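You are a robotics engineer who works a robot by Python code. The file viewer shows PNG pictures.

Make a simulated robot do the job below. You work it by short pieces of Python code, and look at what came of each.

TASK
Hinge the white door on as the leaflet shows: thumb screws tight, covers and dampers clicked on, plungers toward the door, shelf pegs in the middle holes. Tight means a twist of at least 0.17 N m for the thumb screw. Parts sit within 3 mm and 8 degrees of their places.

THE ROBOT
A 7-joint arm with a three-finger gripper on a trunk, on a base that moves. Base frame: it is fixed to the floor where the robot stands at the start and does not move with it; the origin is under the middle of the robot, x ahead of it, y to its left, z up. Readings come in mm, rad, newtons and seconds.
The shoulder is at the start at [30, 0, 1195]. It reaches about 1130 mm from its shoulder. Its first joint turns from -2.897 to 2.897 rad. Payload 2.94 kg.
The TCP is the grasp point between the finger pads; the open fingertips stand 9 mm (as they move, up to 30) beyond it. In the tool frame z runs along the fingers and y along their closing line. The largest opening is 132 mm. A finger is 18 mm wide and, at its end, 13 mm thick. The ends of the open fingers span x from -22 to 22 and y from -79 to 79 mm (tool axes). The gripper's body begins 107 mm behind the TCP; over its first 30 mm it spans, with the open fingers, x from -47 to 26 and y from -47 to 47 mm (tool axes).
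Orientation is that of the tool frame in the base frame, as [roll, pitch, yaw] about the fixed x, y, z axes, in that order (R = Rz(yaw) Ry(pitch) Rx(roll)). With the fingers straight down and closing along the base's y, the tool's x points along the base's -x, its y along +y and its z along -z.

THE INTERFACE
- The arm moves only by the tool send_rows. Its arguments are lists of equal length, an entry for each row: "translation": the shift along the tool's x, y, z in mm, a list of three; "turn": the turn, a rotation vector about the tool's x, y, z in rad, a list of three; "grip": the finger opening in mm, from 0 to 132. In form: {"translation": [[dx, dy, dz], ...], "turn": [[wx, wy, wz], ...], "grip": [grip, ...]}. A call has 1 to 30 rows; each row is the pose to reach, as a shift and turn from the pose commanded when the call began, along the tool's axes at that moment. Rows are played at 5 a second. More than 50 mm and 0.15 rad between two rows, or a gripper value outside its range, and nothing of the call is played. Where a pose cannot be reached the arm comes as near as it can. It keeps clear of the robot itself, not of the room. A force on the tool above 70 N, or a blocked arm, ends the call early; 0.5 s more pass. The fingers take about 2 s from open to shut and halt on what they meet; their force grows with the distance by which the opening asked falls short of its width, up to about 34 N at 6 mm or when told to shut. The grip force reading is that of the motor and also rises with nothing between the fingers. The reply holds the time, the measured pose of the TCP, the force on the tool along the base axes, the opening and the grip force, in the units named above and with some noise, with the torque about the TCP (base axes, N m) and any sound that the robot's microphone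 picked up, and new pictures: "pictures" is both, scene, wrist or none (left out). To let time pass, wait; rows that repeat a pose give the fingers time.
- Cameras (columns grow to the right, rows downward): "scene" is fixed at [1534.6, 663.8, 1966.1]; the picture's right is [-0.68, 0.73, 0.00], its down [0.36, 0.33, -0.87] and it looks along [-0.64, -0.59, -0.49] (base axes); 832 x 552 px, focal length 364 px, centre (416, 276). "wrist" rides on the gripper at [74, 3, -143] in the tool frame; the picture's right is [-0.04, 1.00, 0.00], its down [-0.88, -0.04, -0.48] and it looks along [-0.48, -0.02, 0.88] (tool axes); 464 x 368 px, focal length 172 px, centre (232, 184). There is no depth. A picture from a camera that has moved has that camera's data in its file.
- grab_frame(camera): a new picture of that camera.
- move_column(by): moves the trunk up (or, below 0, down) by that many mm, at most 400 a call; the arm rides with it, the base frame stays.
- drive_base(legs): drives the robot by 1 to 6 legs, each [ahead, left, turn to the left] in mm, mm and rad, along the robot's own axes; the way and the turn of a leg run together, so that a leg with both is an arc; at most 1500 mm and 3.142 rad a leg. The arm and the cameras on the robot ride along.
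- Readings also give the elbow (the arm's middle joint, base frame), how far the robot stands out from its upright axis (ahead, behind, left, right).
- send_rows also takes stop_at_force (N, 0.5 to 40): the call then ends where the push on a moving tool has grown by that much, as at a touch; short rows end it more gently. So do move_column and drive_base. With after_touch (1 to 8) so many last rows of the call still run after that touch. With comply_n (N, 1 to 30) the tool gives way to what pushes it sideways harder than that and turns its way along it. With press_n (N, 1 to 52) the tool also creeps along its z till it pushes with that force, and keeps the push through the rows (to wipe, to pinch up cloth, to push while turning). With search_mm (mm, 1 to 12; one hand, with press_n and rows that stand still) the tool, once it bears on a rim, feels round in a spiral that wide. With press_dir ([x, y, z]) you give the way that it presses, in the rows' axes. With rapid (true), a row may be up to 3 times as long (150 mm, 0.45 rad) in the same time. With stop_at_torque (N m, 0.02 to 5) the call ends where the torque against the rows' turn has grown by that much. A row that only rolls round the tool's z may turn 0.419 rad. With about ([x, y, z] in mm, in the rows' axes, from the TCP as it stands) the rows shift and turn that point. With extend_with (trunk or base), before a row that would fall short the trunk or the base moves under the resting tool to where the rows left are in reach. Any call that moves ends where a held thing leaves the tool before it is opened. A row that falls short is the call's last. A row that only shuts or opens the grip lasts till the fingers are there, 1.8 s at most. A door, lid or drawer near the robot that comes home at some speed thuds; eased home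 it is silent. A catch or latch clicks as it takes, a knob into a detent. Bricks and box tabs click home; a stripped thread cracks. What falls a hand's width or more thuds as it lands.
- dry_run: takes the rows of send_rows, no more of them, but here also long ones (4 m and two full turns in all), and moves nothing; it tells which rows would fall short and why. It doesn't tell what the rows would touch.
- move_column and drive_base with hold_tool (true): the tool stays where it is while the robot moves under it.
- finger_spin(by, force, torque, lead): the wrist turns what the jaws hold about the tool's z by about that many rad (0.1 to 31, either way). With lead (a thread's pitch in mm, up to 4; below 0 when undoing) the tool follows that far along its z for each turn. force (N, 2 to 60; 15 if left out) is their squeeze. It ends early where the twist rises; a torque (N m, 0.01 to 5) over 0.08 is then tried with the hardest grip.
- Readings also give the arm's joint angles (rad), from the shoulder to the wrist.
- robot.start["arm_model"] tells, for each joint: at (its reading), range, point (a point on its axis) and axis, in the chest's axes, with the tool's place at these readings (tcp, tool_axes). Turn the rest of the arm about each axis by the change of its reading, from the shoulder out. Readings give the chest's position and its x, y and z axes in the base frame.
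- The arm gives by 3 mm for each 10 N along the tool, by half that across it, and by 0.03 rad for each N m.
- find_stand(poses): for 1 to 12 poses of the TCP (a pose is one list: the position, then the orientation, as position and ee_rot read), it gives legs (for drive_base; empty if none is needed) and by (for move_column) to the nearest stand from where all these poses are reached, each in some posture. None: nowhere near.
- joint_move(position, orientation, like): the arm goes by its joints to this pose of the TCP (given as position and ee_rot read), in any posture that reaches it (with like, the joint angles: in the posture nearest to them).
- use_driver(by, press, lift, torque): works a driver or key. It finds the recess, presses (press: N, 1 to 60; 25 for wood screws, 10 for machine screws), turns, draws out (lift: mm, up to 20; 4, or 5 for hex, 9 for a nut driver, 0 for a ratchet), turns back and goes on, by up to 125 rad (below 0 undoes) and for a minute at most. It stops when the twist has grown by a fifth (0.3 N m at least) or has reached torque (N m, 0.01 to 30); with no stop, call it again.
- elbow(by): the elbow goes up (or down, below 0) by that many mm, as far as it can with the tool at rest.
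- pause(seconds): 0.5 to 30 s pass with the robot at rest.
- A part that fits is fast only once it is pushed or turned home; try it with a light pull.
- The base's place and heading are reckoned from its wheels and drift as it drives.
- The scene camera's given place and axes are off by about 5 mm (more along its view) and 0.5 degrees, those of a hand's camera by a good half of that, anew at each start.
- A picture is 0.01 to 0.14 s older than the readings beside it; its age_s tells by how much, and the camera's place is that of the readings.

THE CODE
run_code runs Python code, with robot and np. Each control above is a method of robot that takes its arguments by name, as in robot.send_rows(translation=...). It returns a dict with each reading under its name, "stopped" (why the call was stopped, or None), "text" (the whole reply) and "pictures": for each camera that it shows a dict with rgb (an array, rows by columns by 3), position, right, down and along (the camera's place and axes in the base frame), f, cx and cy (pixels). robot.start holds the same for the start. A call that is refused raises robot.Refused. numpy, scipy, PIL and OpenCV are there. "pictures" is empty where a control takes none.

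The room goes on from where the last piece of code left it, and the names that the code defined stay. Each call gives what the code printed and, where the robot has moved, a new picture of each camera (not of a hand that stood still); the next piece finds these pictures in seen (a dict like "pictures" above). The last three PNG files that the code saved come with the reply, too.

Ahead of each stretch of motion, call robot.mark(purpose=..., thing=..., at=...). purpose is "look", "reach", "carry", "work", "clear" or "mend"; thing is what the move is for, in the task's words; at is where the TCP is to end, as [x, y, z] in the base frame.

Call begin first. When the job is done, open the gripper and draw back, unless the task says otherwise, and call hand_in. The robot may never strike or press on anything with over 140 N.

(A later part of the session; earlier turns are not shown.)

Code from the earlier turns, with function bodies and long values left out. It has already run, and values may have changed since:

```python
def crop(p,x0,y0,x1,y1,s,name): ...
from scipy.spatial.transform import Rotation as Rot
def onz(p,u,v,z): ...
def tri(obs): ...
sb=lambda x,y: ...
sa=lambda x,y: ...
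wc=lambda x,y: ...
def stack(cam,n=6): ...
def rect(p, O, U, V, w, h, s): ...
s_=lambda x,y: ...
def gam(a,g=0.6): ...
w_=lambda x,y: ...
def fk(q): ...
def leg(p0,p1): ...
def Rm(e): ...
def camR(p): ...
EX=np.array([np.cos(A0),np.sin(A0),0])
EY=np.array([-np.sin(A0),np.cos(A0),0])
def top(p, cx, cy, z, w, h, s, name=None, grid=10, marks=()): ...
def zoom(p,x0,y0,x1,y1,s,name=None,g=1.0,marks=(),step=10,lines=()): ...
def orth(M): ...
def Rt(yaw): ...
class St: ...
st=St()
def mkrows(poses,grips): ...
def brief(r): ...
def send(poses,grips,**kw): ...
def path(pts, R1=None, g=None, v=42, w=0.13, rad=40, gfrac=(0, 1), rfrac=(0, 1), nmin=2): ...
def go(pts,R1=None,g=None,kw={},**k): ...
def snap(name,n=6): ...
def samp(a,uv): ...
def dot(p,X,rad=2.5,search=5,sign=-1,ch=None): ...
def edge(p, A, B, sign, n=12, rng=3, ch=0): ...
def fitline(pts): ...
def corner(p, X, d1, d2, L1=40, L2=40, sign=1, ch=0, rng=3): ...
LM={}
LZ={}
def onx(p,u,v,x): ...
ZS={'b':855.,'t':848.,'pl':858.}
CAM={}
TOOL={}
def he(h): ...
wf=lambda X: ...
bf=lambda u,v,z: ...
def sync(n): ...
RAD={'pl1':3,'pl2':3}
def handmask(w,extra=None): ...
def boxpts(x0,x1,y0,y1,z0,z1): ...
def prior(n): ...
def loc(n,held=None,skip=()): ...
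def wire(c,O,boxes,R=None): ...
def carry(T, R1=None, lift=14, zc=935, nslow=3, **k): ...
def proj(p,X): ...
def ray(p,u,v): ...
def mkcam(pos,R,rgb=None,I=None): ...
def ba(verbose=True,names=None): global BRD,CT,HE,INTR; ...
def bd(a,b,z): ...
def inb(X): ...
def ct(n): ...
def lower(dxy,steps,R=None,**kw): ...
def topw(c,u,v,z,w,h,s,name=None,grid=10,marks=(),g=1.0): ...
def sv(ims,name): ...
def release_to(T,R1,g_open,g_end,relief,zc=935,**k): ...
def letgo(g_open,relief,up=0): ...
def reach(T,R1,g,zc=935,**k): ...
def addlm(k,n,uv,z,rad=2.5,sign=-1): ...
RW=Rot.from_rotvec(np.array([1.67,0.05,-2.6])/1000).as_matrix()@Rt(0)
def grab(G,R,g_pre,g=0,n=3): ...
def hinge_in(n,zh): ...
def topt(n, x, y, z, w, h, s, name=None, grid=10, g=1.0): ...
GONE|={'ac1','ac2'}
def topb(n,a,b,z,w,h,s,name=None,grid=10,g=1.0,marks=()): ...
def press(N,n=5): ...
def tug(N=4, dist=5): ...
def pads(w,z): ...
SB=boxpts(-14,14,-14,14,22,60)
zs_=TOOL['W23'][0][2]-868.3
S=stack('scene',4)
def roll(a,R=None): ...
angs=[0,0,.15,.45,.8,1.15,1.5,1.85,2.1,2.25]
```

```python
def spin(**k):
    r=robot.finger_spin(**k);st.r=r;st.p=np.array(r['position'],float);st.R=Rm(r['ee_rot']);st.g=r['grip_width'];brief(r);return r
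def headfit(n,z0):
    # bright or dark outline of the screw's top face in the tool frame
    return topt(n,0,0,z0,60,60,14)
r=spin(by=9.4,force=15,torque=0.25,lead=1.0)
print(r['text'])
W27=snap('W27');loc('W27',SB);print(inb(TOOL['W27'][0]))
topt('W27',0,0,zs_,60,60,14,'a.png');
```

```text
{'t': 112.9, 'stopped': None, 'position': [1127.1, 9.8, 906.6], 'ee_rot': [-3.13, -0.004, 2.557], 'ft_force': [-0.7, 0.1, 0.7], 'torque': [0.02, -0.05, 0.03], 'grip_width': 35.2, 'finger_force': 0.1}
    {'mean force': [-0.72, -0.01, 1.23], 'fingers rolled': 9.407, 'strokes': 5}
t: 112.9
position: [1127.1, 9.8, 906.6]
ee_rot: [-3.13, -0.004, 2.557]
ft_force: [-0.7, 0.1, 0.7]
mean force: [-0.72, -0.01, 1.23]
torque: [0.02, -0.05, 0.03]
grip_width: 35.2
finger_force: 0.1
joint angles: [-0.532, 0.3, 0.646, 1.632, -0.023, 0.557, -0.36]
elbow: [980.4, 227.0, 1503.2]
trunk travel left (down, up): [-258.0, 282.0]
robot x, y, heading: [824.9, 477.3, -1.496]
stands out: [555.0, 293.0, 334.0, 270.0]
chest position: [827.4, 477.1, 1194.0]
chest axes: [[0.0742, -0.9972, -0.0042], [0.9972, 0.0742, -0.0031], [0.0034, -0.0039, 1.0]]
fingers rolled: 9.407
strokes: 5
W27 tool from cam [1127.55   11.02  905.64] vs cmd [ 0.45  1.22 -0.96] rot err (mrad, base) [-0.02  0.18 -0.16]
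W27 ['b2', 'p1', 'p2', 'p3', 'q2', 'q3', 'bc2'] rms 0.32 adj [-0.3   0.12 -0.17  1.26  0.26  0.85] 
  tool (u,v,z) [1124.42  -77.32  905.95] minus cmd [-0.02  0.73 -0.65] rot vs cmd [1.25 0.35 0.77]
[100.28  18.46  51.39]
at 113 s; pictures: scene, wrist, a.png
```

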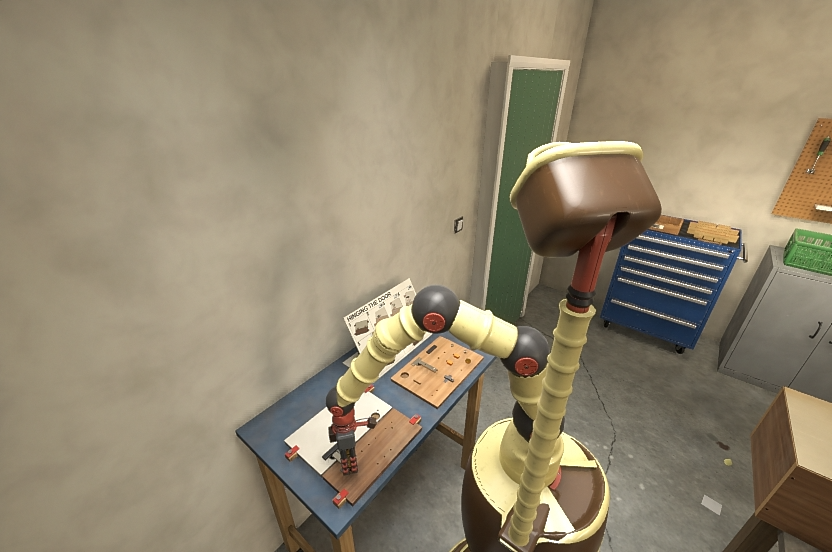

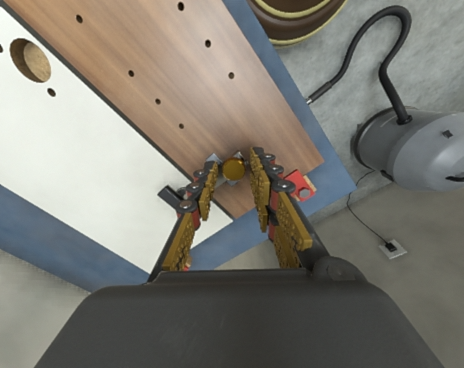

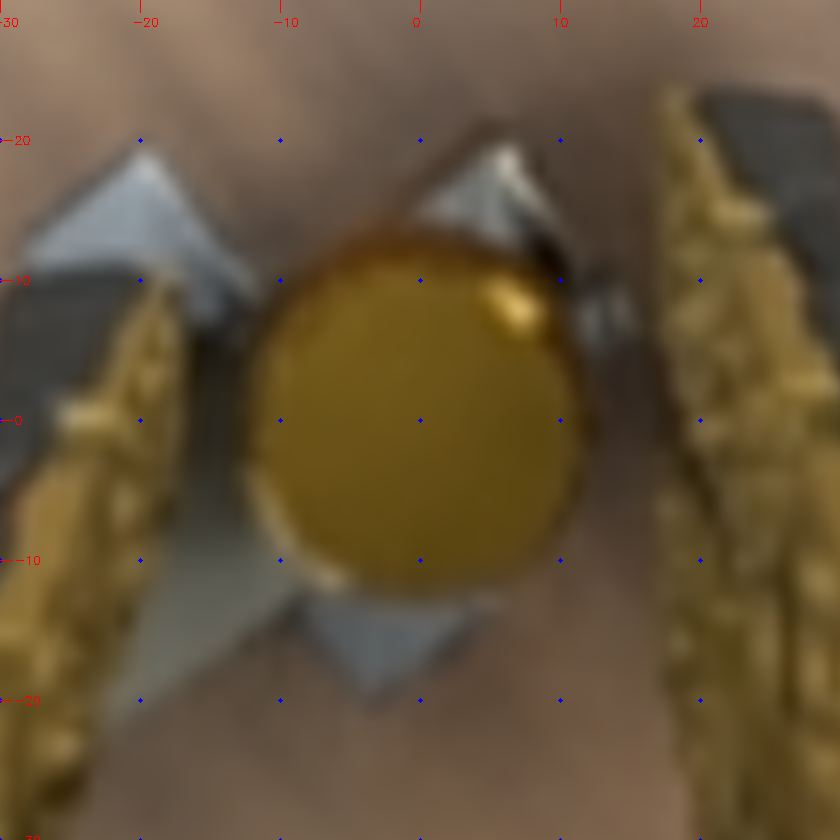

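```python
r=spin(by=15,force=15,torque=0.25,lead=0.9)
print(r['text'])
W28=snap('W28');loc('W28',SB);print(inb(TOOL['W28'][0]))
t,R=TOOL['W28'];print('axis in tool',R.T@(bd(100.1,17.9,inb(t)[2]-zs_)-t))
topt('W28',0,0,zs_,60,60,14,'a.png');
```

```text
{'t': 151.7, 'stopped': 'the twist at the wrist rose to the torque asked for', 'position': [1126.0, 11.0, 905.4], 'ee_rot': [-3.13, -0.001, 2.052], 'ft_force': [-0.6, 0.5, -0.6], 'torque': [0.01, 0.04, 0.0], 'grip_width': 36.3, 'finger_force': 0.0}
    {'mean force': [-0.21, -0.46, -0.61], 'fingers rolled': 13.718, 'strokes': 7}
t: 151.7
position: [1126.0, 11.0, 905.4]
ee_rot: [-3.13, -0.001, 2.052]
ft_force: [-0.6, 0.5, -0.6]
mean force: [-0.21, -0.46, -0.61]
torque: [0.01, 0.04, 0.0]
grip_width: 36.3
finger_force: 0.0
joint angles: [-0.532, 0.295, 0.658, 1.623, -0.021, 0.564, 0.143]
elbow: [978.5, 227.6, 1504.8]
trunk travel left (down, up): [-258.0, 282.0]
robot x, y, heading: [824.9, 477.3, -1.496]
stands out: [555.0, 293.0, 334.0, 270.0]
chest position: [827.3, 477.2, 1194.0]
chest axes: [[0.0742, -0.9972, -0.0041], [0.9972, 0.0742, -0.003], [0.0033, -0.0039, 1.0]]
fingers rolled: 13.718
strokes: 7
stopped: the twist at the wrist rose to the torque asked for
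W28 tool from cam [1125.79   11.03  906.29] vs cmd [-0.21  0.03  0.89] rot err (mrad, base) [-0.26  0.01  0.14]
W28 ['b1', 'b2', 'bs', 'p1', 'p2', 'p3', 'q1', 'q2', 'q3', 'bc1', 'bc2'] rms 0.10 adj [ 0.68  0.28 -0.07  0.73 -0.39  0.11] 
  tool (u,v,z) [1124.03  -76.52  905.78] minus cmd [0.6  0.25 0.38] rot vs cmd [ 0.6  -0.38  0.18]
[99.89 19.27 51.21]
axis in tool [-1.37 -0.07 24.72]
at 152 s; pictures: scene, wrist, a.png
```

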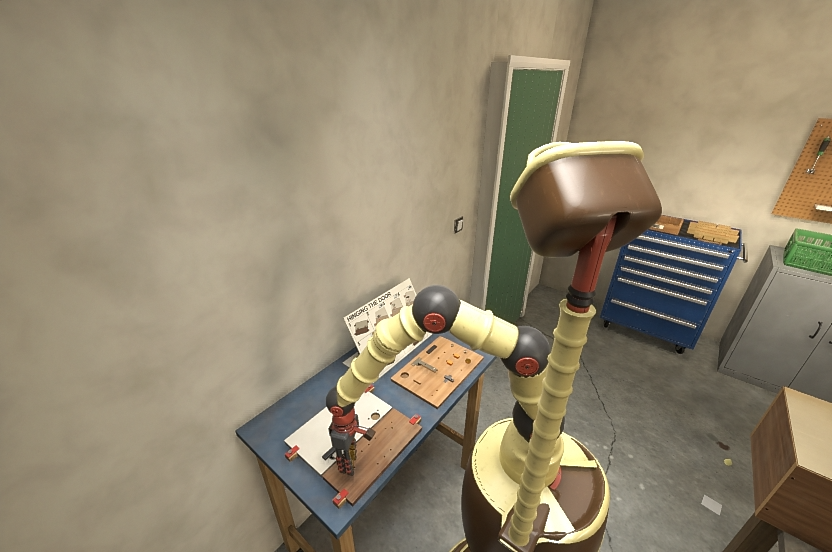

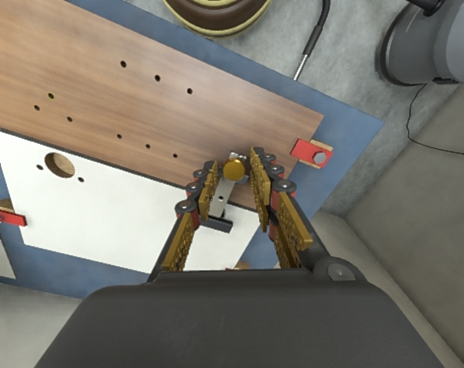

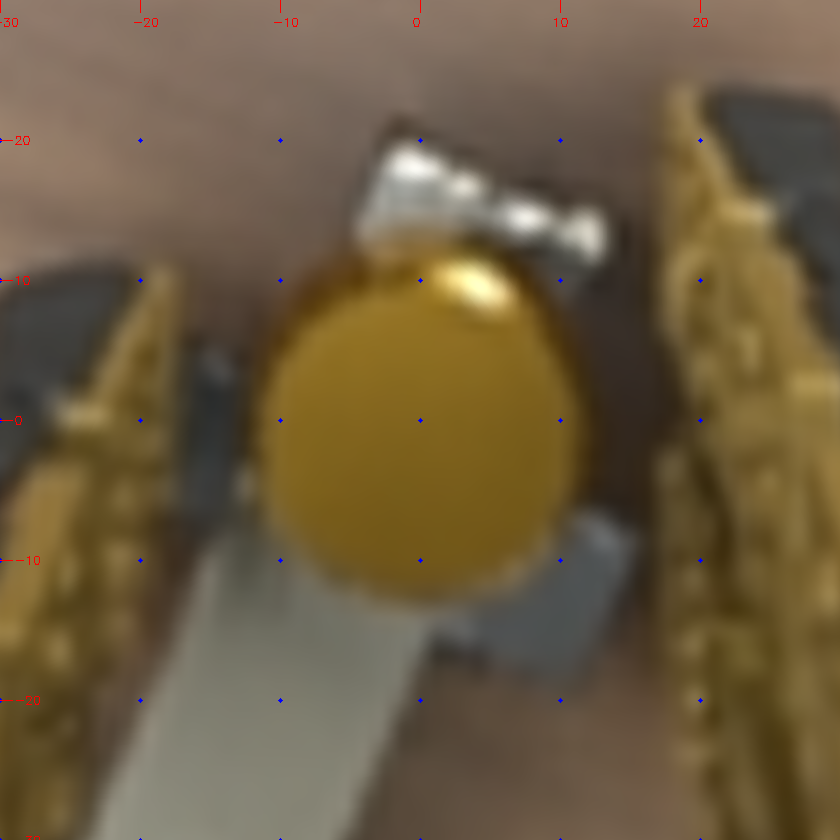

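```python
st.p,st.R=TOOL['W28'][0].copy(),TOOL['W28'][1].copy();st.g=36
GONE|={'ahd'}
G=bf(519.0,-98.3,888.5)
robot.mark(purpose='reach',thing='damper',at=G.tolist())
reach(G+[0,0,16],RW,30,zc=945)
W29=snap('W29');loc('W29');ba(False);print(wf(TOOL['W29'][0]))
sv([topw(CAM[n],515,-100,866.2,50,60,10) for n in('W29','W16','W23')],'a.png')
```

```text
{'t': 156.2, 'stopped': None, 'position': [524.6, -60.7, 906.7], 'ee_rot': [-3.136, -0.006, 1.655], 'ft_force': [1.0, 0.2, 1.0], 'torque': [-0.01, 0.01, 0.03], 'grip_width': 29.8, 'finger_force': 0.2}
    {"joints allow a turn about the tool's z of": [3.491, -2.269]}
W29 tool from cam [524.53 -61.04 905.19] vs cmd [-0.55 -3.48  0.69] rot err (mrad, base) [2.34 4.64 7.23]
W29 ['t4', 't2', 'pl2', 'th1', 'th2', 'tc2'] rms 0.26 adj [ 0.63  0.82 -0.4   0.36 -1.93  0.84] 
  tool (u,v,z) [ 518.92 -100.79  905.54] minus cmd [-0.08 -2.49  1.04] rot vs cmd [3.45 3.39 8.87]
HE [ 0.8  -0.37  0.35  8.01 -4.56  3.17] INTR [172.36  -0.01] BRD [1028.36  -15.24   75.35] {'b': 854.88, 't': 852.8, 'pl': 862.74, 'h': 868.51} cost 198.4
[ 518.87 -101.    905.46]
at 156 s; pictures: scene, wrist, a.png
```

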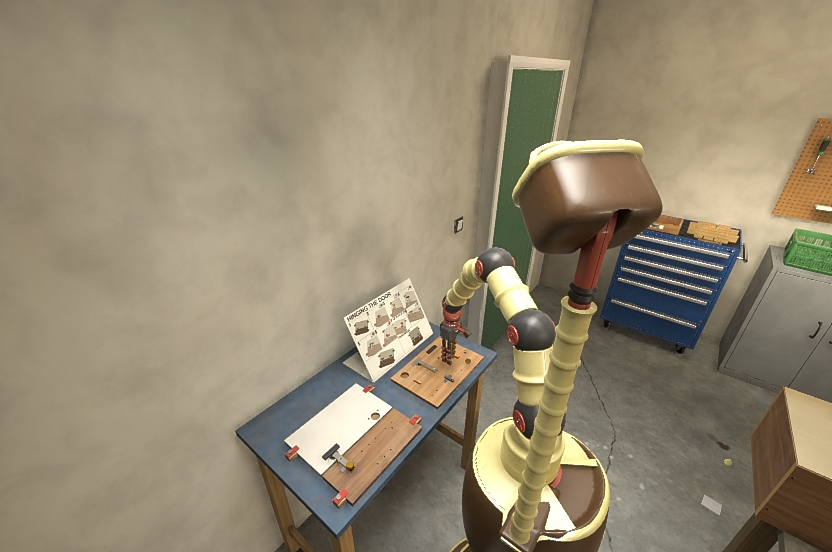

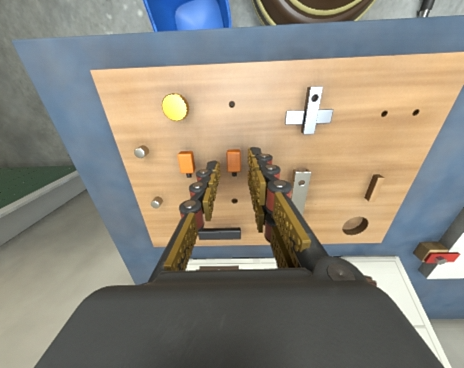

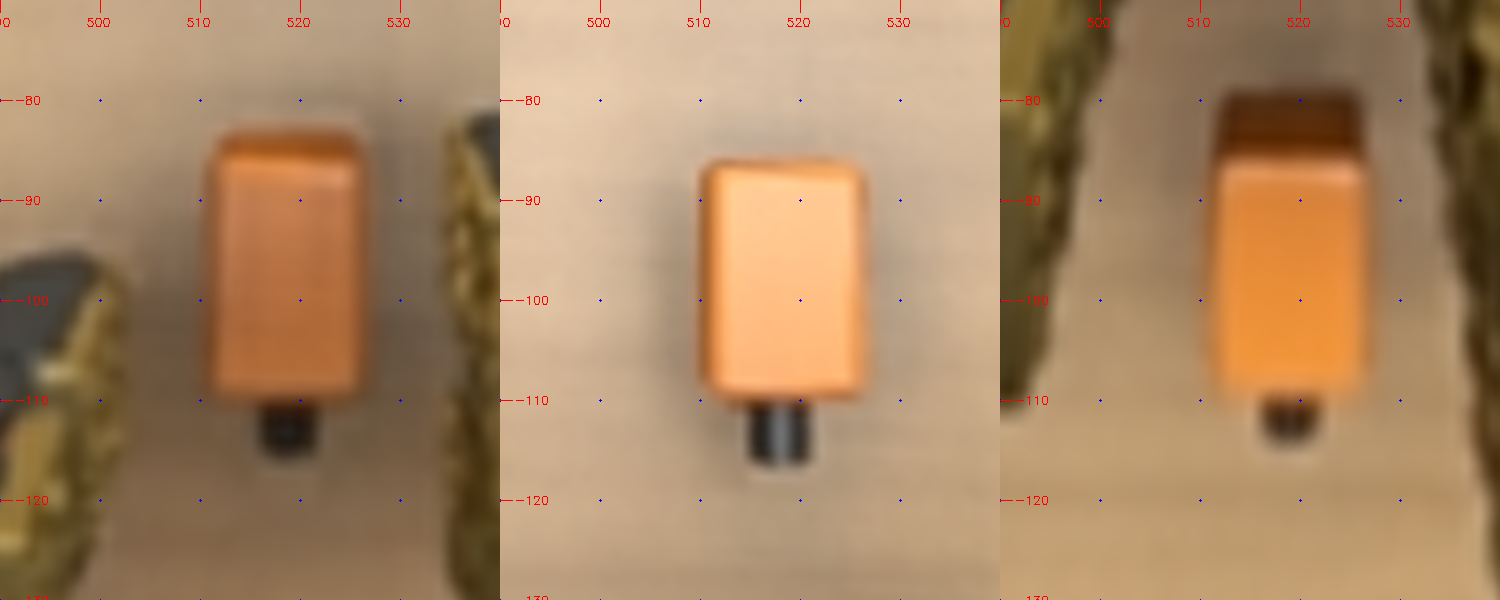

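```python
addlm('ts1','W29',(232,104.5),'t',3)
st.p,st.R=TOOL['W29'][0].copy(),TOOL['W29'][1].copy()
G=bf(518.7,-98.0,889.5)
grab(G,RW,30)
DB=boxpts(-22,14,-10,10,20,48)
W30=snap('W30');loc('W30',DB)
zd_=TOOL['W30'][0][2]-866.2;print(zd_)
topt('W30',0,0,zd_,60,60,14,'a.png');
```

```text
ts1 [518.66 -39.7  852.8 ] 50
{'t': 158.2, 'stopped': None, 'position': [525.4, -58.2, 889.1], 'ee_rot': [3.138, -0.002, 1.638], 'ft_force': [-0.2, -0.9, -0.5], 'torque': [0.0, -0.01, 0.02], 'grip_width': 16.1, 'finger_force': 33.6}
    {'mean force': [-0.33, -0.15, -0.04], "joints allow a turn about the tool's z of": [3.491, -2.269]}
W30 tool from cam [526.09 -58.35 889.1 ] vs cmd [ 1.33 -1.07 -0.4 ] rot err (mrad, base) [ 1.13 -3.75 -9.68]
W30 ['t4', 't2', 'pl2', 'th1', 'th2', 'tc2', 'ts1'] rms 0.10 adj [-0.79  0.35  0.22  0.41 -0.58  1.5 ] 
  tool (u,v,z) [518.84 -98.65 889.32] minus cmd [ 0.14 -0.65 -0.18] rot vs cmd [ 1.27 -4.19 -7.45]
23.116717122192085
at 158 s; pictures: scene, wrist, a.png
```

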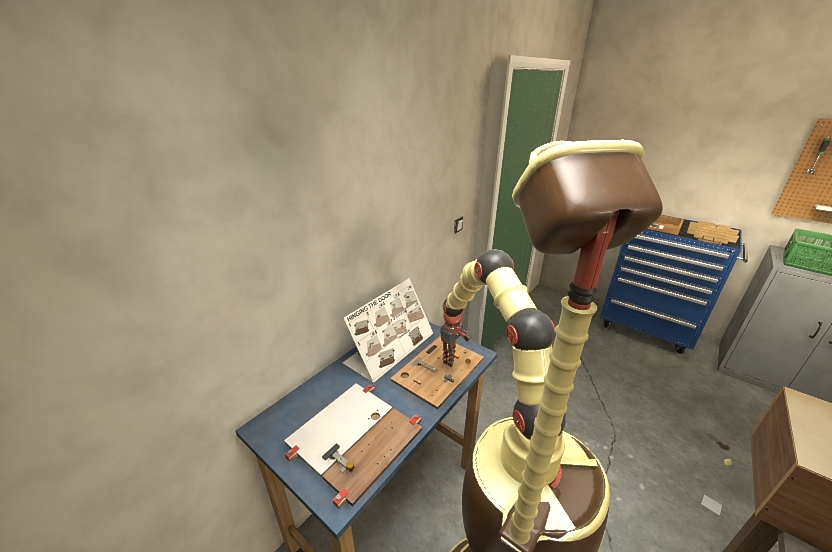

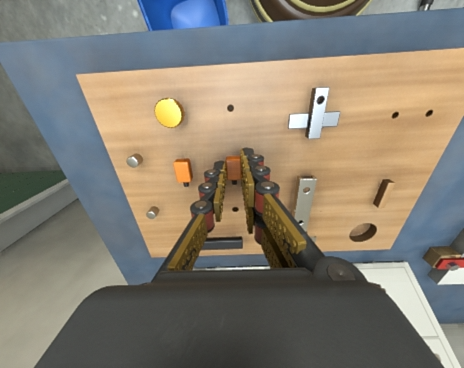

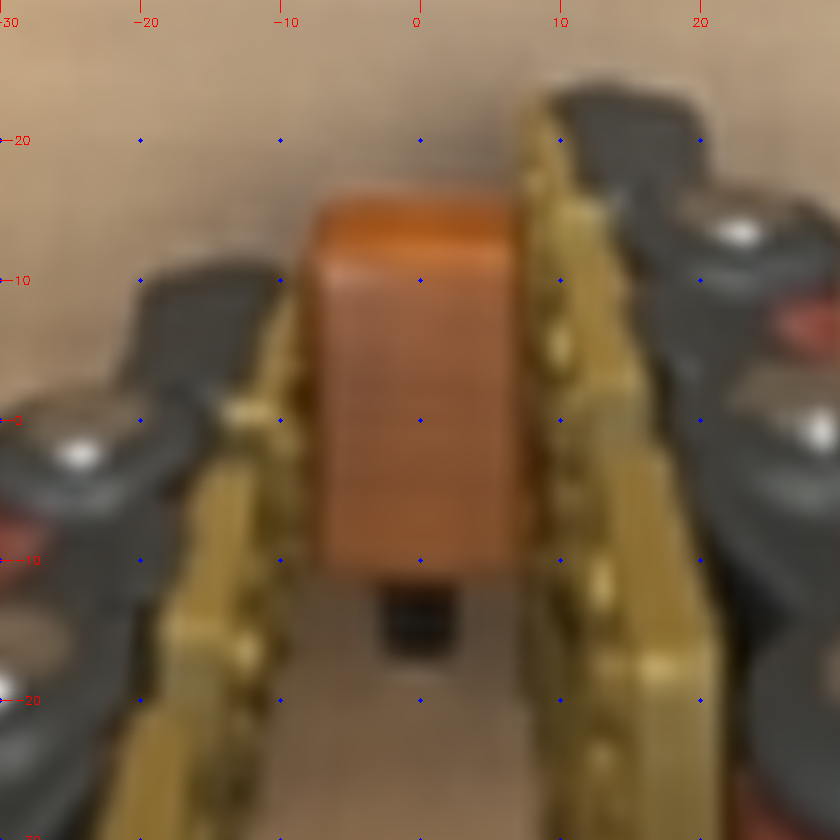

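```python
st.p=TOOL['W30'][0].copy();st.R=Rot.from_rotvec(np.array([0.5,-2.5,-4])/1000).as_matrix()@RW
robot.mark(purpose='carry',thing='damper',at=bd(100.2,-28.9,48).tolist())
carry(bd(100.2,-28.9,66),RW,lift=16,zc=950)
W31=snap('W31');loc('W31',DB);print(inb(TOOL['W31'][0]))
topt('W31',0,0,zd_,60,60,14,'a.png')
topb('W31',100,-20,12.8,80,120,9,'b.png',marks=[(100,18),(100,-28)]);
```

```text
{'t': 163.6, 'stopped': None, 'position': [1131.1, -35.8, 920.0], 'ee_rot': [3.139, -0.003, 1.645], 'ft_force': [-1.0, -0.4, 0.4], 'torque': [0.03, -0.01, -0.04], 'grip_width': 16.1, 'finger_force': 34.1}
    {"joints allow a turn about the tool's z of": [2.443, -3.491]}
W31 tool from cam [1131.29  -37.77  920.12] vs cmd [ 0.84 -1.25 -0.76] rot err (mrad, base) [ 0.87 -4.28 -1.2 ]
W31 ['b1', 'b2', 'bs', 'p1', 'p2', 'p3', 'q1', 'q2', 'q3', 'bc1', 'bc2', 'd1'] rms 0.10 adj [-0.   -0.24 -0.18 -0.11 -0.41  0.16] 
  tool (u,v,z) [1124.86 -125.06  919.89] minus cmd [ 0.7  -0.56 -1.  ] rot vs cmd [ 1.08 -3.75 -1.04]
[100.9  -29.46  65.  ]
at 164 s; pictures: scene, wrist, a.png, b.png
```

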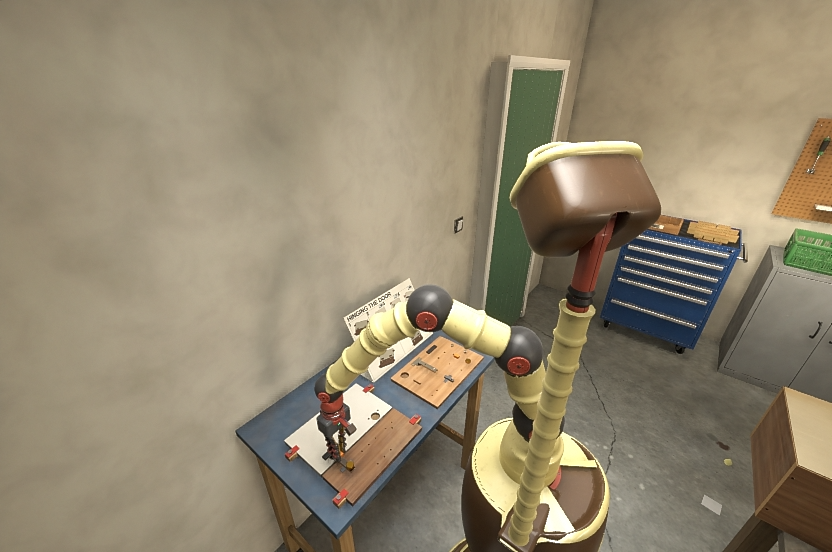

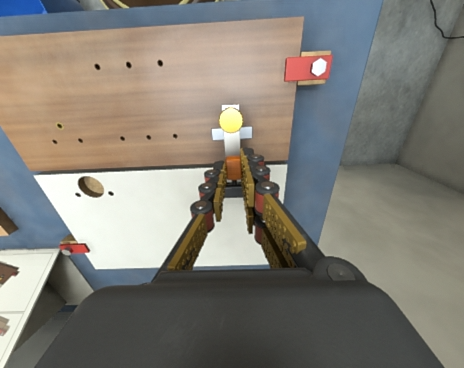

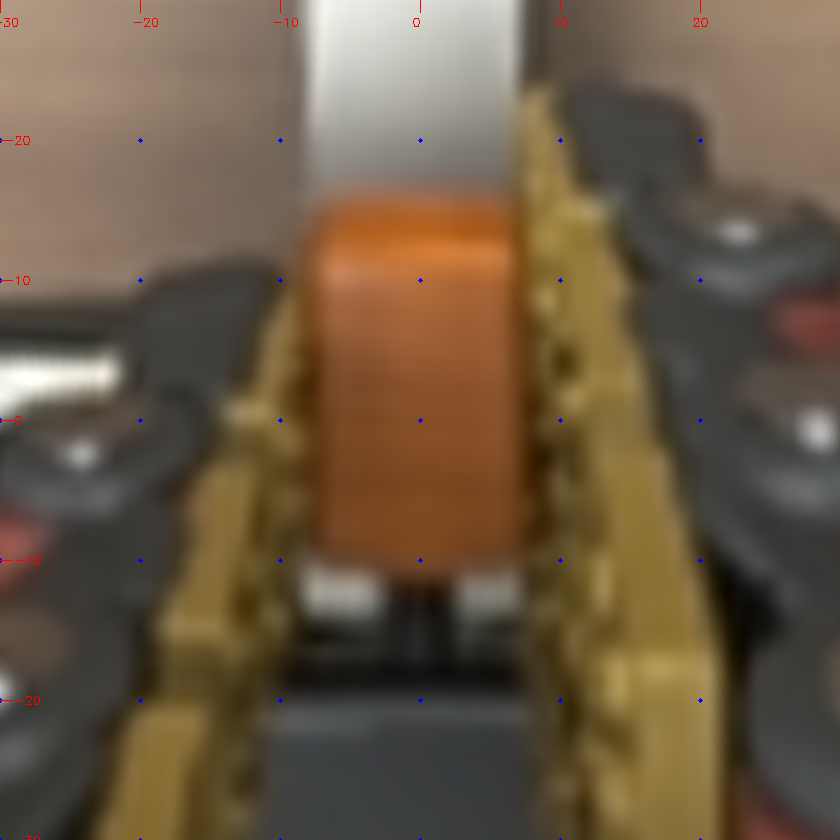

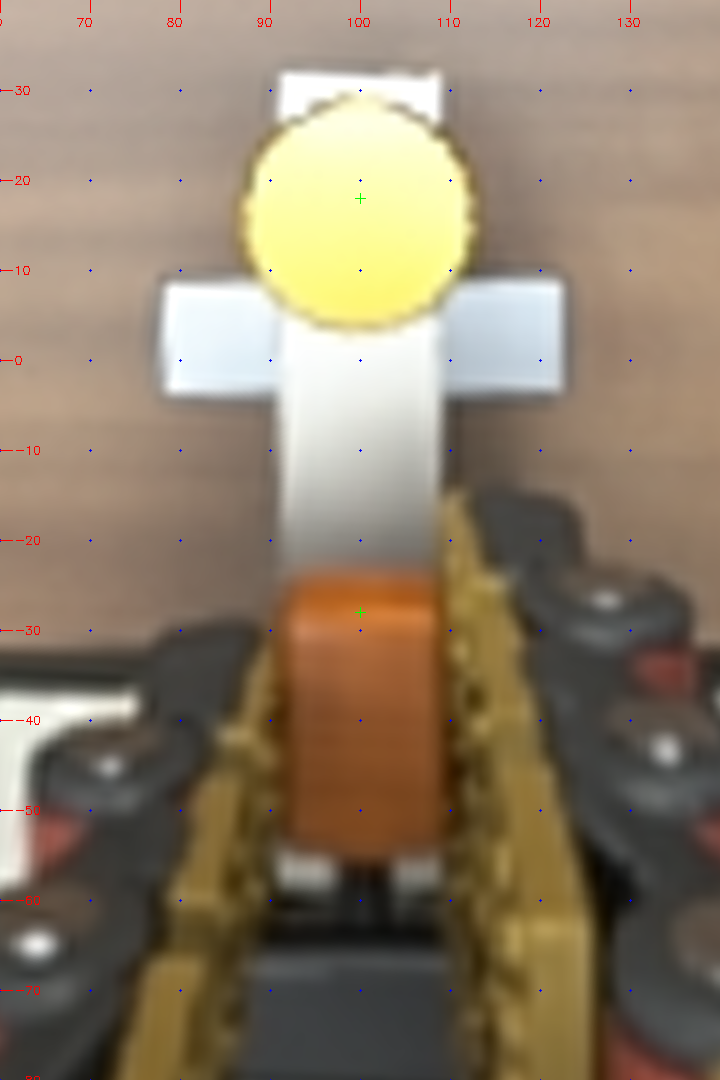

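```python
st.p=TOOL['W31'][0].copy()
r=lower(-0.85*EX+0.6*EY,[2.5,2.5,2,2,2,2,2,1.5,1.5,1.5,1.5,1.5,1.5],stop_at_force=6)
W32=snap('W32');loc('W32',DB);print(inb(TOOL['W32'][0]))
topt('W32',0,0,zd_,60,60,14,'a.png');
```

```text
{'t': 166.3, 'stopped': "stopped in row 11: the force on the tool changed by as much as was asked; the commanded pose now lies on the row's line, as far along as the tool got", 'position': [1130.4, -35.3, 905.0], 'ee_rot': [-3.141, -0.002, 1.645], 'ft_force': [1.3, 3.1, -0.2], 'torque': [0.02, -0.08, -0.02], 'grip_width': 16.1, 'finger_force': 34.2}
    {"joints allow a turn about the tool's z of": [2.443, -3.491], 'heard': 'snap', 'stopped in row 11': "the force on the tool changed by as much as was asked; the commanded pose now lies on the row's line, as far along as the tool got"}
W32 tool from cam [1130.34  -35.04  904.11] vs cmd [-0.06  0.26 -0.89] rot err (mrad, base) [ 1.03 -1.81  0.27]
W32 ['b1', 'b2', 'bs', 'p1', 'p2', 'p3', 'q1', 'q2', 'q3', 'bc1', 'bc2', 'd1'] rms 0.09 adj [-0.   -0.   -0.29  0.08 -0.4  -0.53] 
  tool (u,v,z) [1124.19 -123.15  904.27] minus cmd [-0.02  0.13 -0.73] rot vs cmd [ 0.74 -0.96 -0.99]
[100.22 -27.55  49.38]
at 166 s; pictures: scene, wrist, a.png
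```

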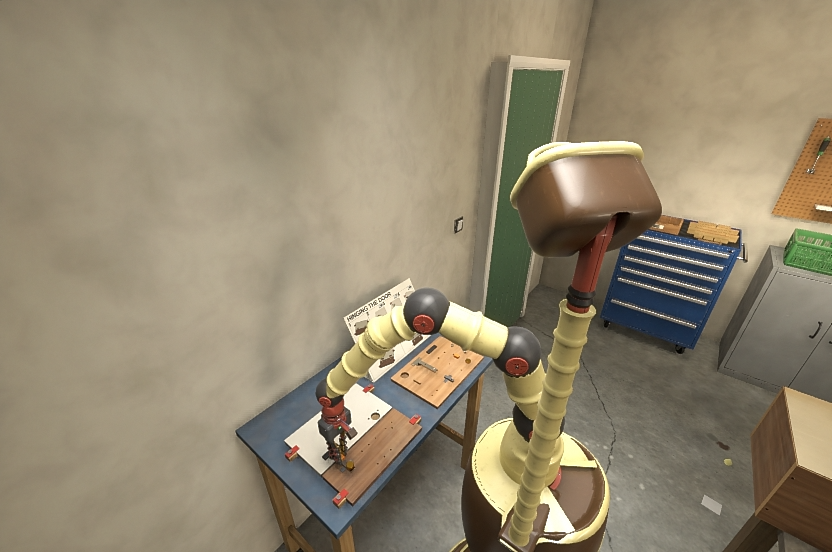

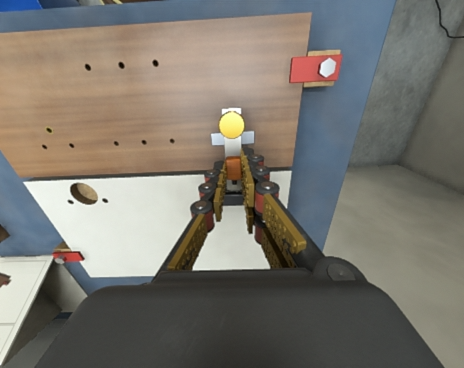

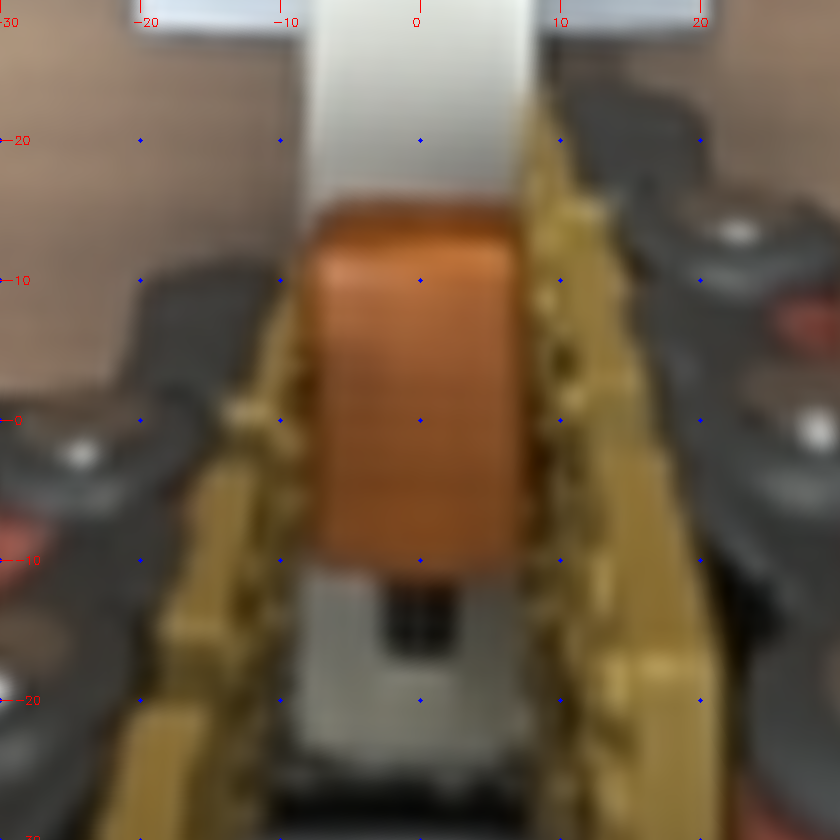

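```python
robot.mark(purpose='work',thing='damper (press home, light pull)',at=st.p.tolist())
press(15,4)
tug(5)
W33=snap('W33');loc('W33',DB);print(inb(TOOL['W33'][0]))
print(wf(LM['pl2']),wf(LM['pl1']),wf(TOOL['W7'][0]),wf(TOOL['W6'][0]),inb(TOOL['W10'][0]))
```

```text
{'t': 167.2, 'stopped': None, 'position': [1130.5, -35.3, 904.9], 'ee_rot': [-3.141, -0.003, 1.645], 'ft_force': [-1.8, 7.2, 16.4], 'torque': [0.13, -0.03, -0.01], 'grip_width': 16.1, 'finger_force': 33.6}
    {'mean force': [-0.15, 5.93, 12.96], "joints allow a turn about the tool's z of": [2.443, -3.491]}
{'t': 168.1, 'stopped': None, 'position': [1130.4, -35.3, 905.0], 'ee_rot': [-3.141, -0.003, 1.645], 'ft_force': [1.9, 2.1, -4.0], 'torque': [-0.03, -0.1, -0.01], 'grip_width': 16.1, 'finger_force': 34.0}
    {'mean force': [1.25, 3.07, -2.87], "joints allow a turn about the tool's z of": [2.443, -3.491]}
W33 tool from cam [1130.27  -35.03  904.15] vs cmd [-0.23  0.27 -2.8 ] rot err (mrad, base) [ 1.84 -2.07  0.11]
W33 ['b1', 'b2', 'bs', 'p1', 'p2', 'p3', 'q1', 'q2', 'q3', 'bc1', 'bc2', 'd1'] rms 0.11 adj [-0.01 -0.03 -0.35  0.11 -0.45 -0.62] 
  tool (u,v,z) [1124.14 -123.17  904.22] minus cmd [-0.17  0.12 -2.73] rot vs cmd [ 1.67 -1.1  -1.16]
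[100.18 -27.57  49.34]
[599.13 -36.55 862.74] [694.16 -37.21 862.74] [694.26 -54.64 889.05] [694.23 -54.04 887.95] [100.41   0.71  35.51]
at 168 s; pictures: scene, wrist
```

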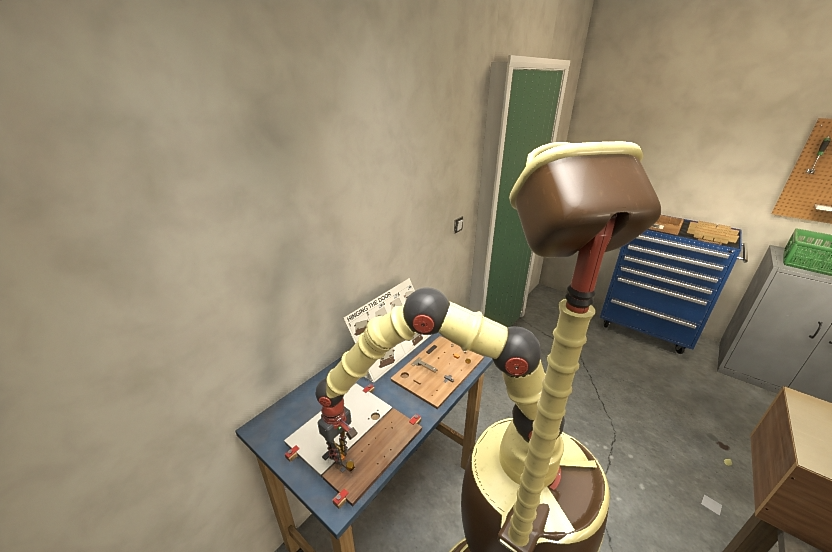

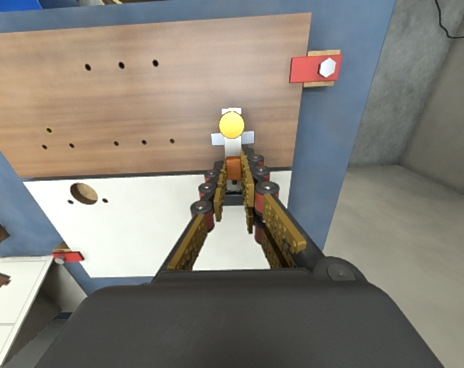

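```python
st.p=TOOL['W33'][0]+[0,-0.4,1.7]
robot.mark(purpose='clear',thing='damper',at=st.p.tolist())
letgo(27,0)
G=bf(599.2,-54.2,888.8)
robot.mark(purpose='reach',thing='second mounting plate',at=G.tolist())
reach(G+[0,0,12],RW,27,zc=948)
W34=snap('W34');loc('W34');print(wf(dot(CAM['W34'],LM['pl2'],3)[1]))
topw(CAM['W34'],599,-100,ZS['pl'],80,180,6,'a.png');
```

```text
{'t': 169.8, 'stopped': None, 'position': [1130.9, -35.3, 905.1], 'ee_rot': [-3.141, -0.002, 1.645], 'ft_force': [-0.2, -0.3, -0.4], 'torque': [0.01, -0.02, -0.02], 'grip_width': 27.3, 'finger_force': 0.1}
    {'mean force': [0.59, -0.37, -0.15], "joints allow a turn about the tool's z of": [2.443, -3.491]}
{'t': 174.3, 'stopped': None, 'position': [601.9, -8.2, 901.6], 'ee_rot': [3.14, -0.002, 1.645], 'ft_force': [0.1, 0.7, 0.1], 'torque': [0.01, -0.02, 0.0], 'grip_width': 27.3, 'finger_force': 0.1}
    {"joints allow a turn about the tool's z of": [3.491, -2.443]}
W34 tool from cam [600.88  -6.89 902.03] vs cmd [-0.72  0.45  1.23] rot err (mrad, base) [-0.71 -1.93  0.61]
W34 ['bc1', 't3', 't2', 'd1', 'pl2', 'th1', 'th2', 'tc1', 'ts1'] rms 0.16 adj [-0.24  0.18  0.21 -0.55 -0.03  0.5 ] 
  tool (u,v,z) [598.75 -54.18 902.03] minus cmd [-0.45  0.02  1.23] rot vs cmd [-0.69 -1.74  0.2 ]
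[599.05 -36.99 862.74]
at 174 s; pictures: scene, wrist, a.png
```

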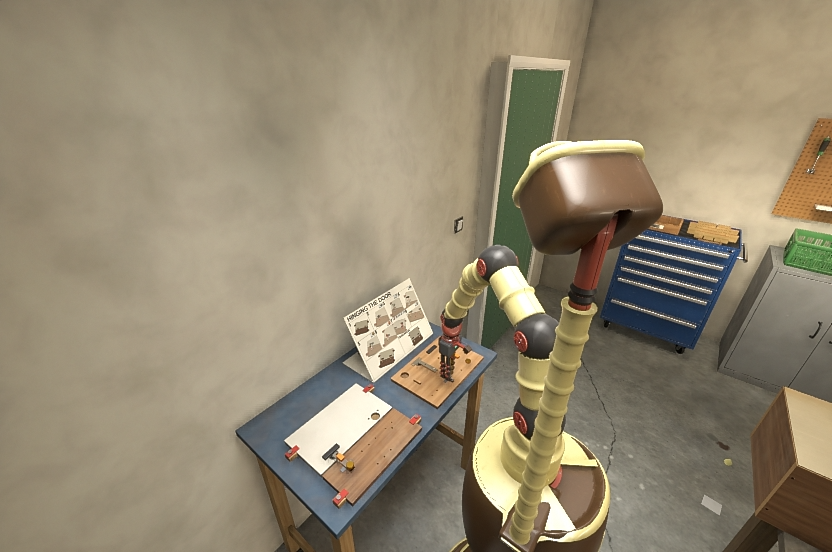

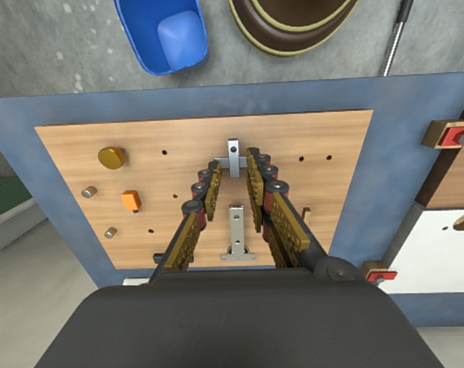

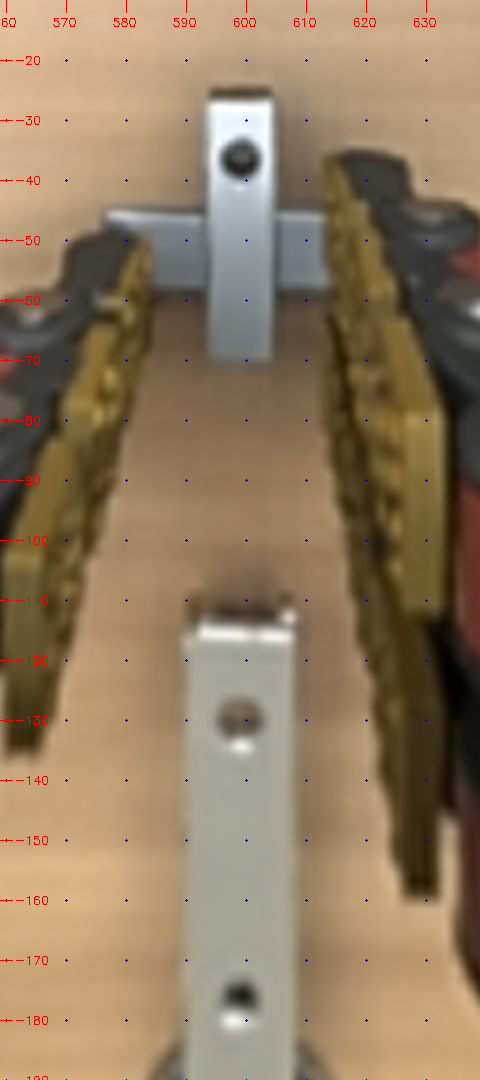

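```python
st.p=TOOL['W34'][0].copy()
G=bf(599.1,-54.4,888.8)
r=grab(G,RW,27)
PB=boxpts(-18,30,-25,25,22,48);GONE.add('pl2')
W35=snap('W35');loc('W35',PB)
zt=TOOL['W35'][0][2]-ZS['pl']
def plate_in(n):
    h=dot(ct(n),[18,0,zt],3)[1];t,R=TOOL[n];print(n,'hole in tool',h,'on board',inb(t+R@h),'tool',inb(t));return h
h=plate_in('W35')
assert 10.5<r['grip_width']<12.5 and r['finger_force']>25
st.p=TOOL['W35'][0].copy()
robot.mark(purpose='carry',thing='second mounting plate',at=bd(-100-h[1],18-h[0],35.5).tolist())
carry(bd(-100-h[1],18-h[0],35.5+17))
W36=snap('W36');loc('W36',PB);plate_in('W36')
zoom(W36,170,100,300,240,8,'b.png',.8,marks=[proj(CAM['W36'],LM[k]) for k in LM]);
```

```text
{'t': 176.3, 'stopped': None, 'position': [600.8, -6.9, 887.4], 'ee_rot': [3.137, -0.002, 1.647], 'ft_force': [-0.1, -0.1, -0.5], 'torque': [0.01, 0.01, -0.02], 'grip_width': 11.2, 'finger_force': 34.3}
    {'mean force': [-0.27, -0.42, 0.57], "joints allow a turn about the tool's z of": [3.491, -2.443]}
W35 tool from cam [601.81  -7.68 889.33] vs cmd [ 0.29 -0.13  0.53] rot err (mrad, base) [ 0.78 -3.07 -1.24]
W35 ['bc1', 't3', 't2', 'th1', 'th2', 'tc1', 'ts1'] rms 0.15 adj [ 0.04 -0.01 -0.25 -0.26  0.76  0.46] 
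  tool (u,v,z) [598.95 -54.13 888.12] minus cmd [-0.15  0.27 -0.68] rot vs cmd [ 0.47 -3.02  0.24]
W35 hole in tool [17.1  -0.39 25.38] on board [-425.51   57.21    7.88] tool [-425.2    40.07   33.23]
{'t': 180.3, 'stopped': None, 'position': [927.9, -22.4, 909.1], 'ee_rot': [3.138, -0.002, 1.647], 'ft_force': [0.9, 0.6, -0.1], 'torque': [0.02, 0.02, 0.02], 'grip_width': 11.2, 'finger_force': 34.1}
    {"joints allow a turn about the tool's z of": [2.793, -3.142]}
W36 tool from cam [929.5  -21.45 906.95] vs cmd [ 0.54  0.39 -0.43] rot err (mrad, base) [ 3.05 -0.67  1.93]
W36 ['p1', 'p2', 'p3', 'q1', 'q2', 'q3', 't3', 't4', 'th1', 'th2'] rms 0.11 adj [-0.13 -0.53 -0.11 -0.63 -0.52 -2.44] 
  tool (u,v,z) [924.   -94.74 907.92] minus cmd [-0.43 -0.58  0.53] rot vs cmd [ 1.19 -2.6  -1.07]
W36 hole in tool [17.05 -0.5  25.38] on board [-100.45   17.44   27.7 ] tool [-100.04    0.33   53.03]
at 180 s; pictures: scene, wrist, b.png
```

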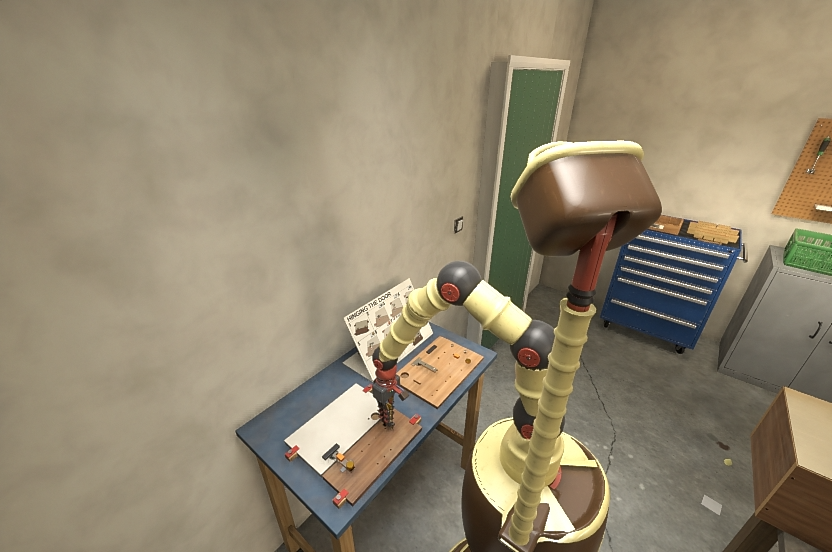

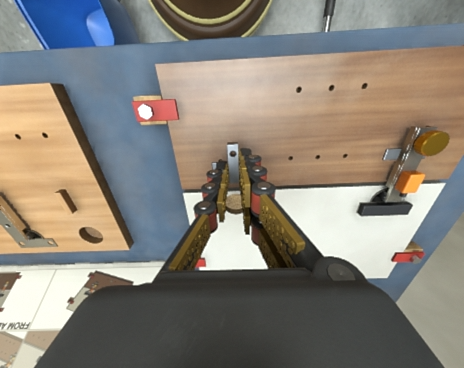

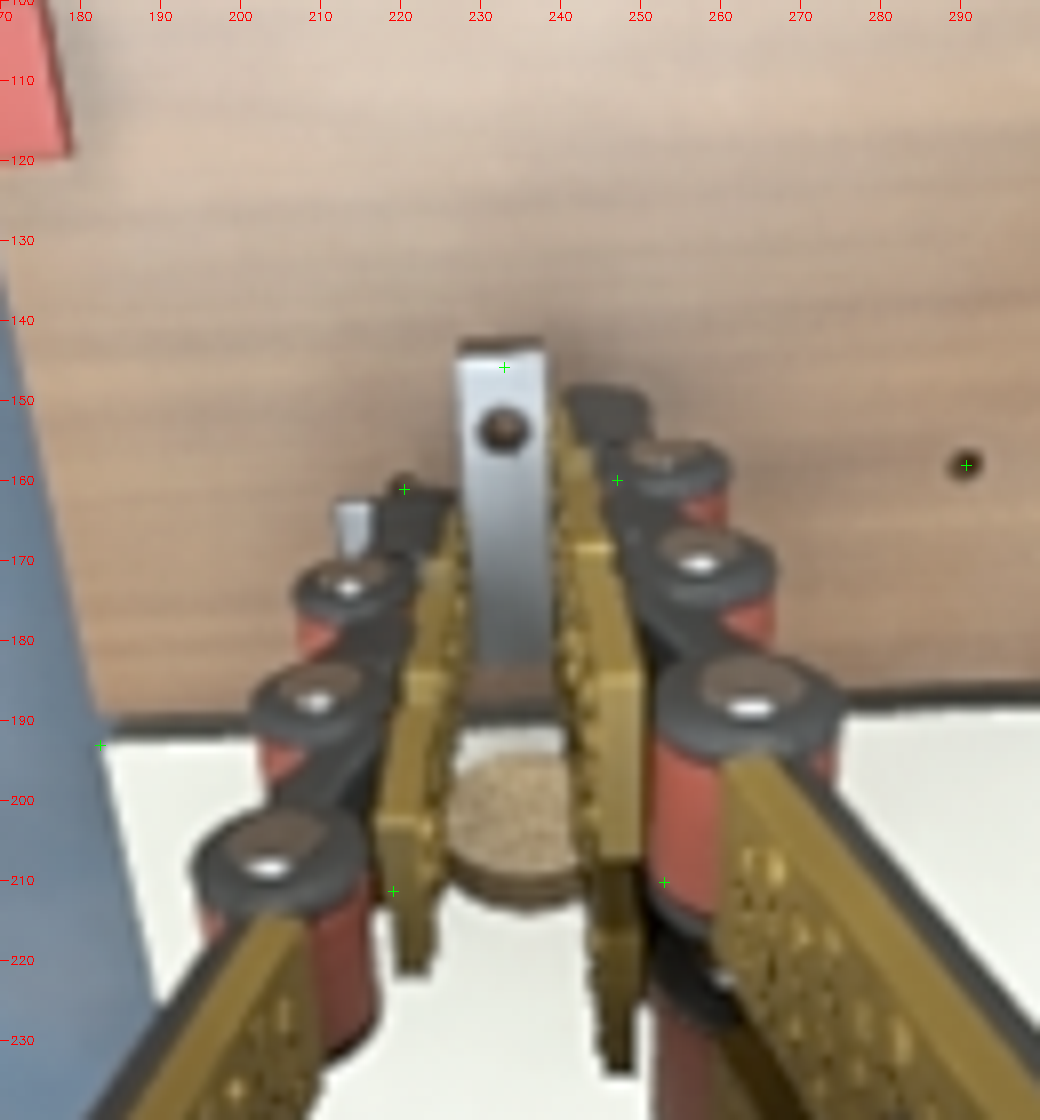

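```python
st.p=TOOL['W36'][0].copy();GONE|={'b1','b2','bs'}
r=lower(0.3*EX+0.35*EY,[3,3,2.5,2,2,2,2,1.5,1.5,1.5,1.5,1.5],stop_at_force=6)
W37=snap('W37');loc('W37',PB);plate_in('W37')
if inb(TOOL['W37'][0])[2]<37:
    robot.mark(purpose='work',thing='second mounting plate (press home)',at=st.p.tolist())
    press(15,4);W38=snap('W38');loc('W38',PB);plate_in('W38')
zoom(W36,345,110,464,230,9,'a.png',.7)
topw(CAM['W34'],599,-165,865.5,80,130,7,'b.png');
```

```text
{'t': 182.8, 'stopped': "stopped in row 10: the force on the tool changed by as much as was asked; the commanded pose now lies on the row's line, as far along as the tool got", 'position': [928.5, -22.7, 890.5], 'ee_rot': [-3.14, -0.001, 1.645], 'ft_force': [-1.2, 0.4, -0.3], 'torque': [0.0, 0.05, 0.0], 'grip_width': 11.2, 'finger_force': 34.2}
    {"joints allow a turn about the tool's z of": [2.793, -3.142], 'stopped in row 10': "the force on the tool changed by as much as was asked; the commanded pose now lies on the row's line, as far along as the tool got"}
W37 tool from cam [927.01 -22.5  890.68] vs cmd [-1.49  0.2   0.18] rot err (mrad, base) [1.33 1.5  0.81]
W37 ['p1', 'p2', 'p3', 'q1', 'q2', 'q3', 't4', 'th2'] rms 0.11 adj [ 1.67  0.15 -0.6  -0.28 -1.08 -0.62] 
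  tool (u,v,z) [924.85 -94.81 889.98] minus cmd [ 0.94  0.17 -0.52] rot vs cmd [-0.01  0.48 -0.81]
W37 hole in tool [17.2  -0.09 25.38] on board [-99.29  17.5    9.75] tool [-99.19   0.26  35.1 ]
{'t': 183.7, 'stopped': None, 'position': [928.4, -22.7, 890.4], 'ee_rot': [3.14, 0.0, 1.645], 'ft_force': [-3.1, 2.8, 16.5], 'torque': [0.16, 0.0, 0.02], 'grip_width': 11.2, 'finger_force': 33.9}
    {'mean force': [-2.85, 0.74, 13.59], "joints allow a turn about the tool's z of": [2.793, -3.142]}
W38 tool from cam [929.95 -22.46 889.56] vs cmd [ 1.55  0.24 -0.84] rot err (mrad, base) [ 1.64 -2.03 -1.4 ]
W38 ['p1', 'p2', 'p3', 'q1', 'q2', 'q3', 't4', 'th2'] rms 0.13 adj [ 0.21  0.09 -0.15 -0.5   0.09  0.03] 
  tool (u,v,z) [924.8  -94.84 889.83] minus cmd [ 0.99  0.13 -0.57] rot vs cmd [-0.46 -1.74 -1.27]
W38 hole in tool [17.18 -0.08 25.38] on board [-99.26  17.43   9.58] tool [-99.24   0.22  34.95]
at 184 s; pictures: scene, wrist, a.png, b.png
```

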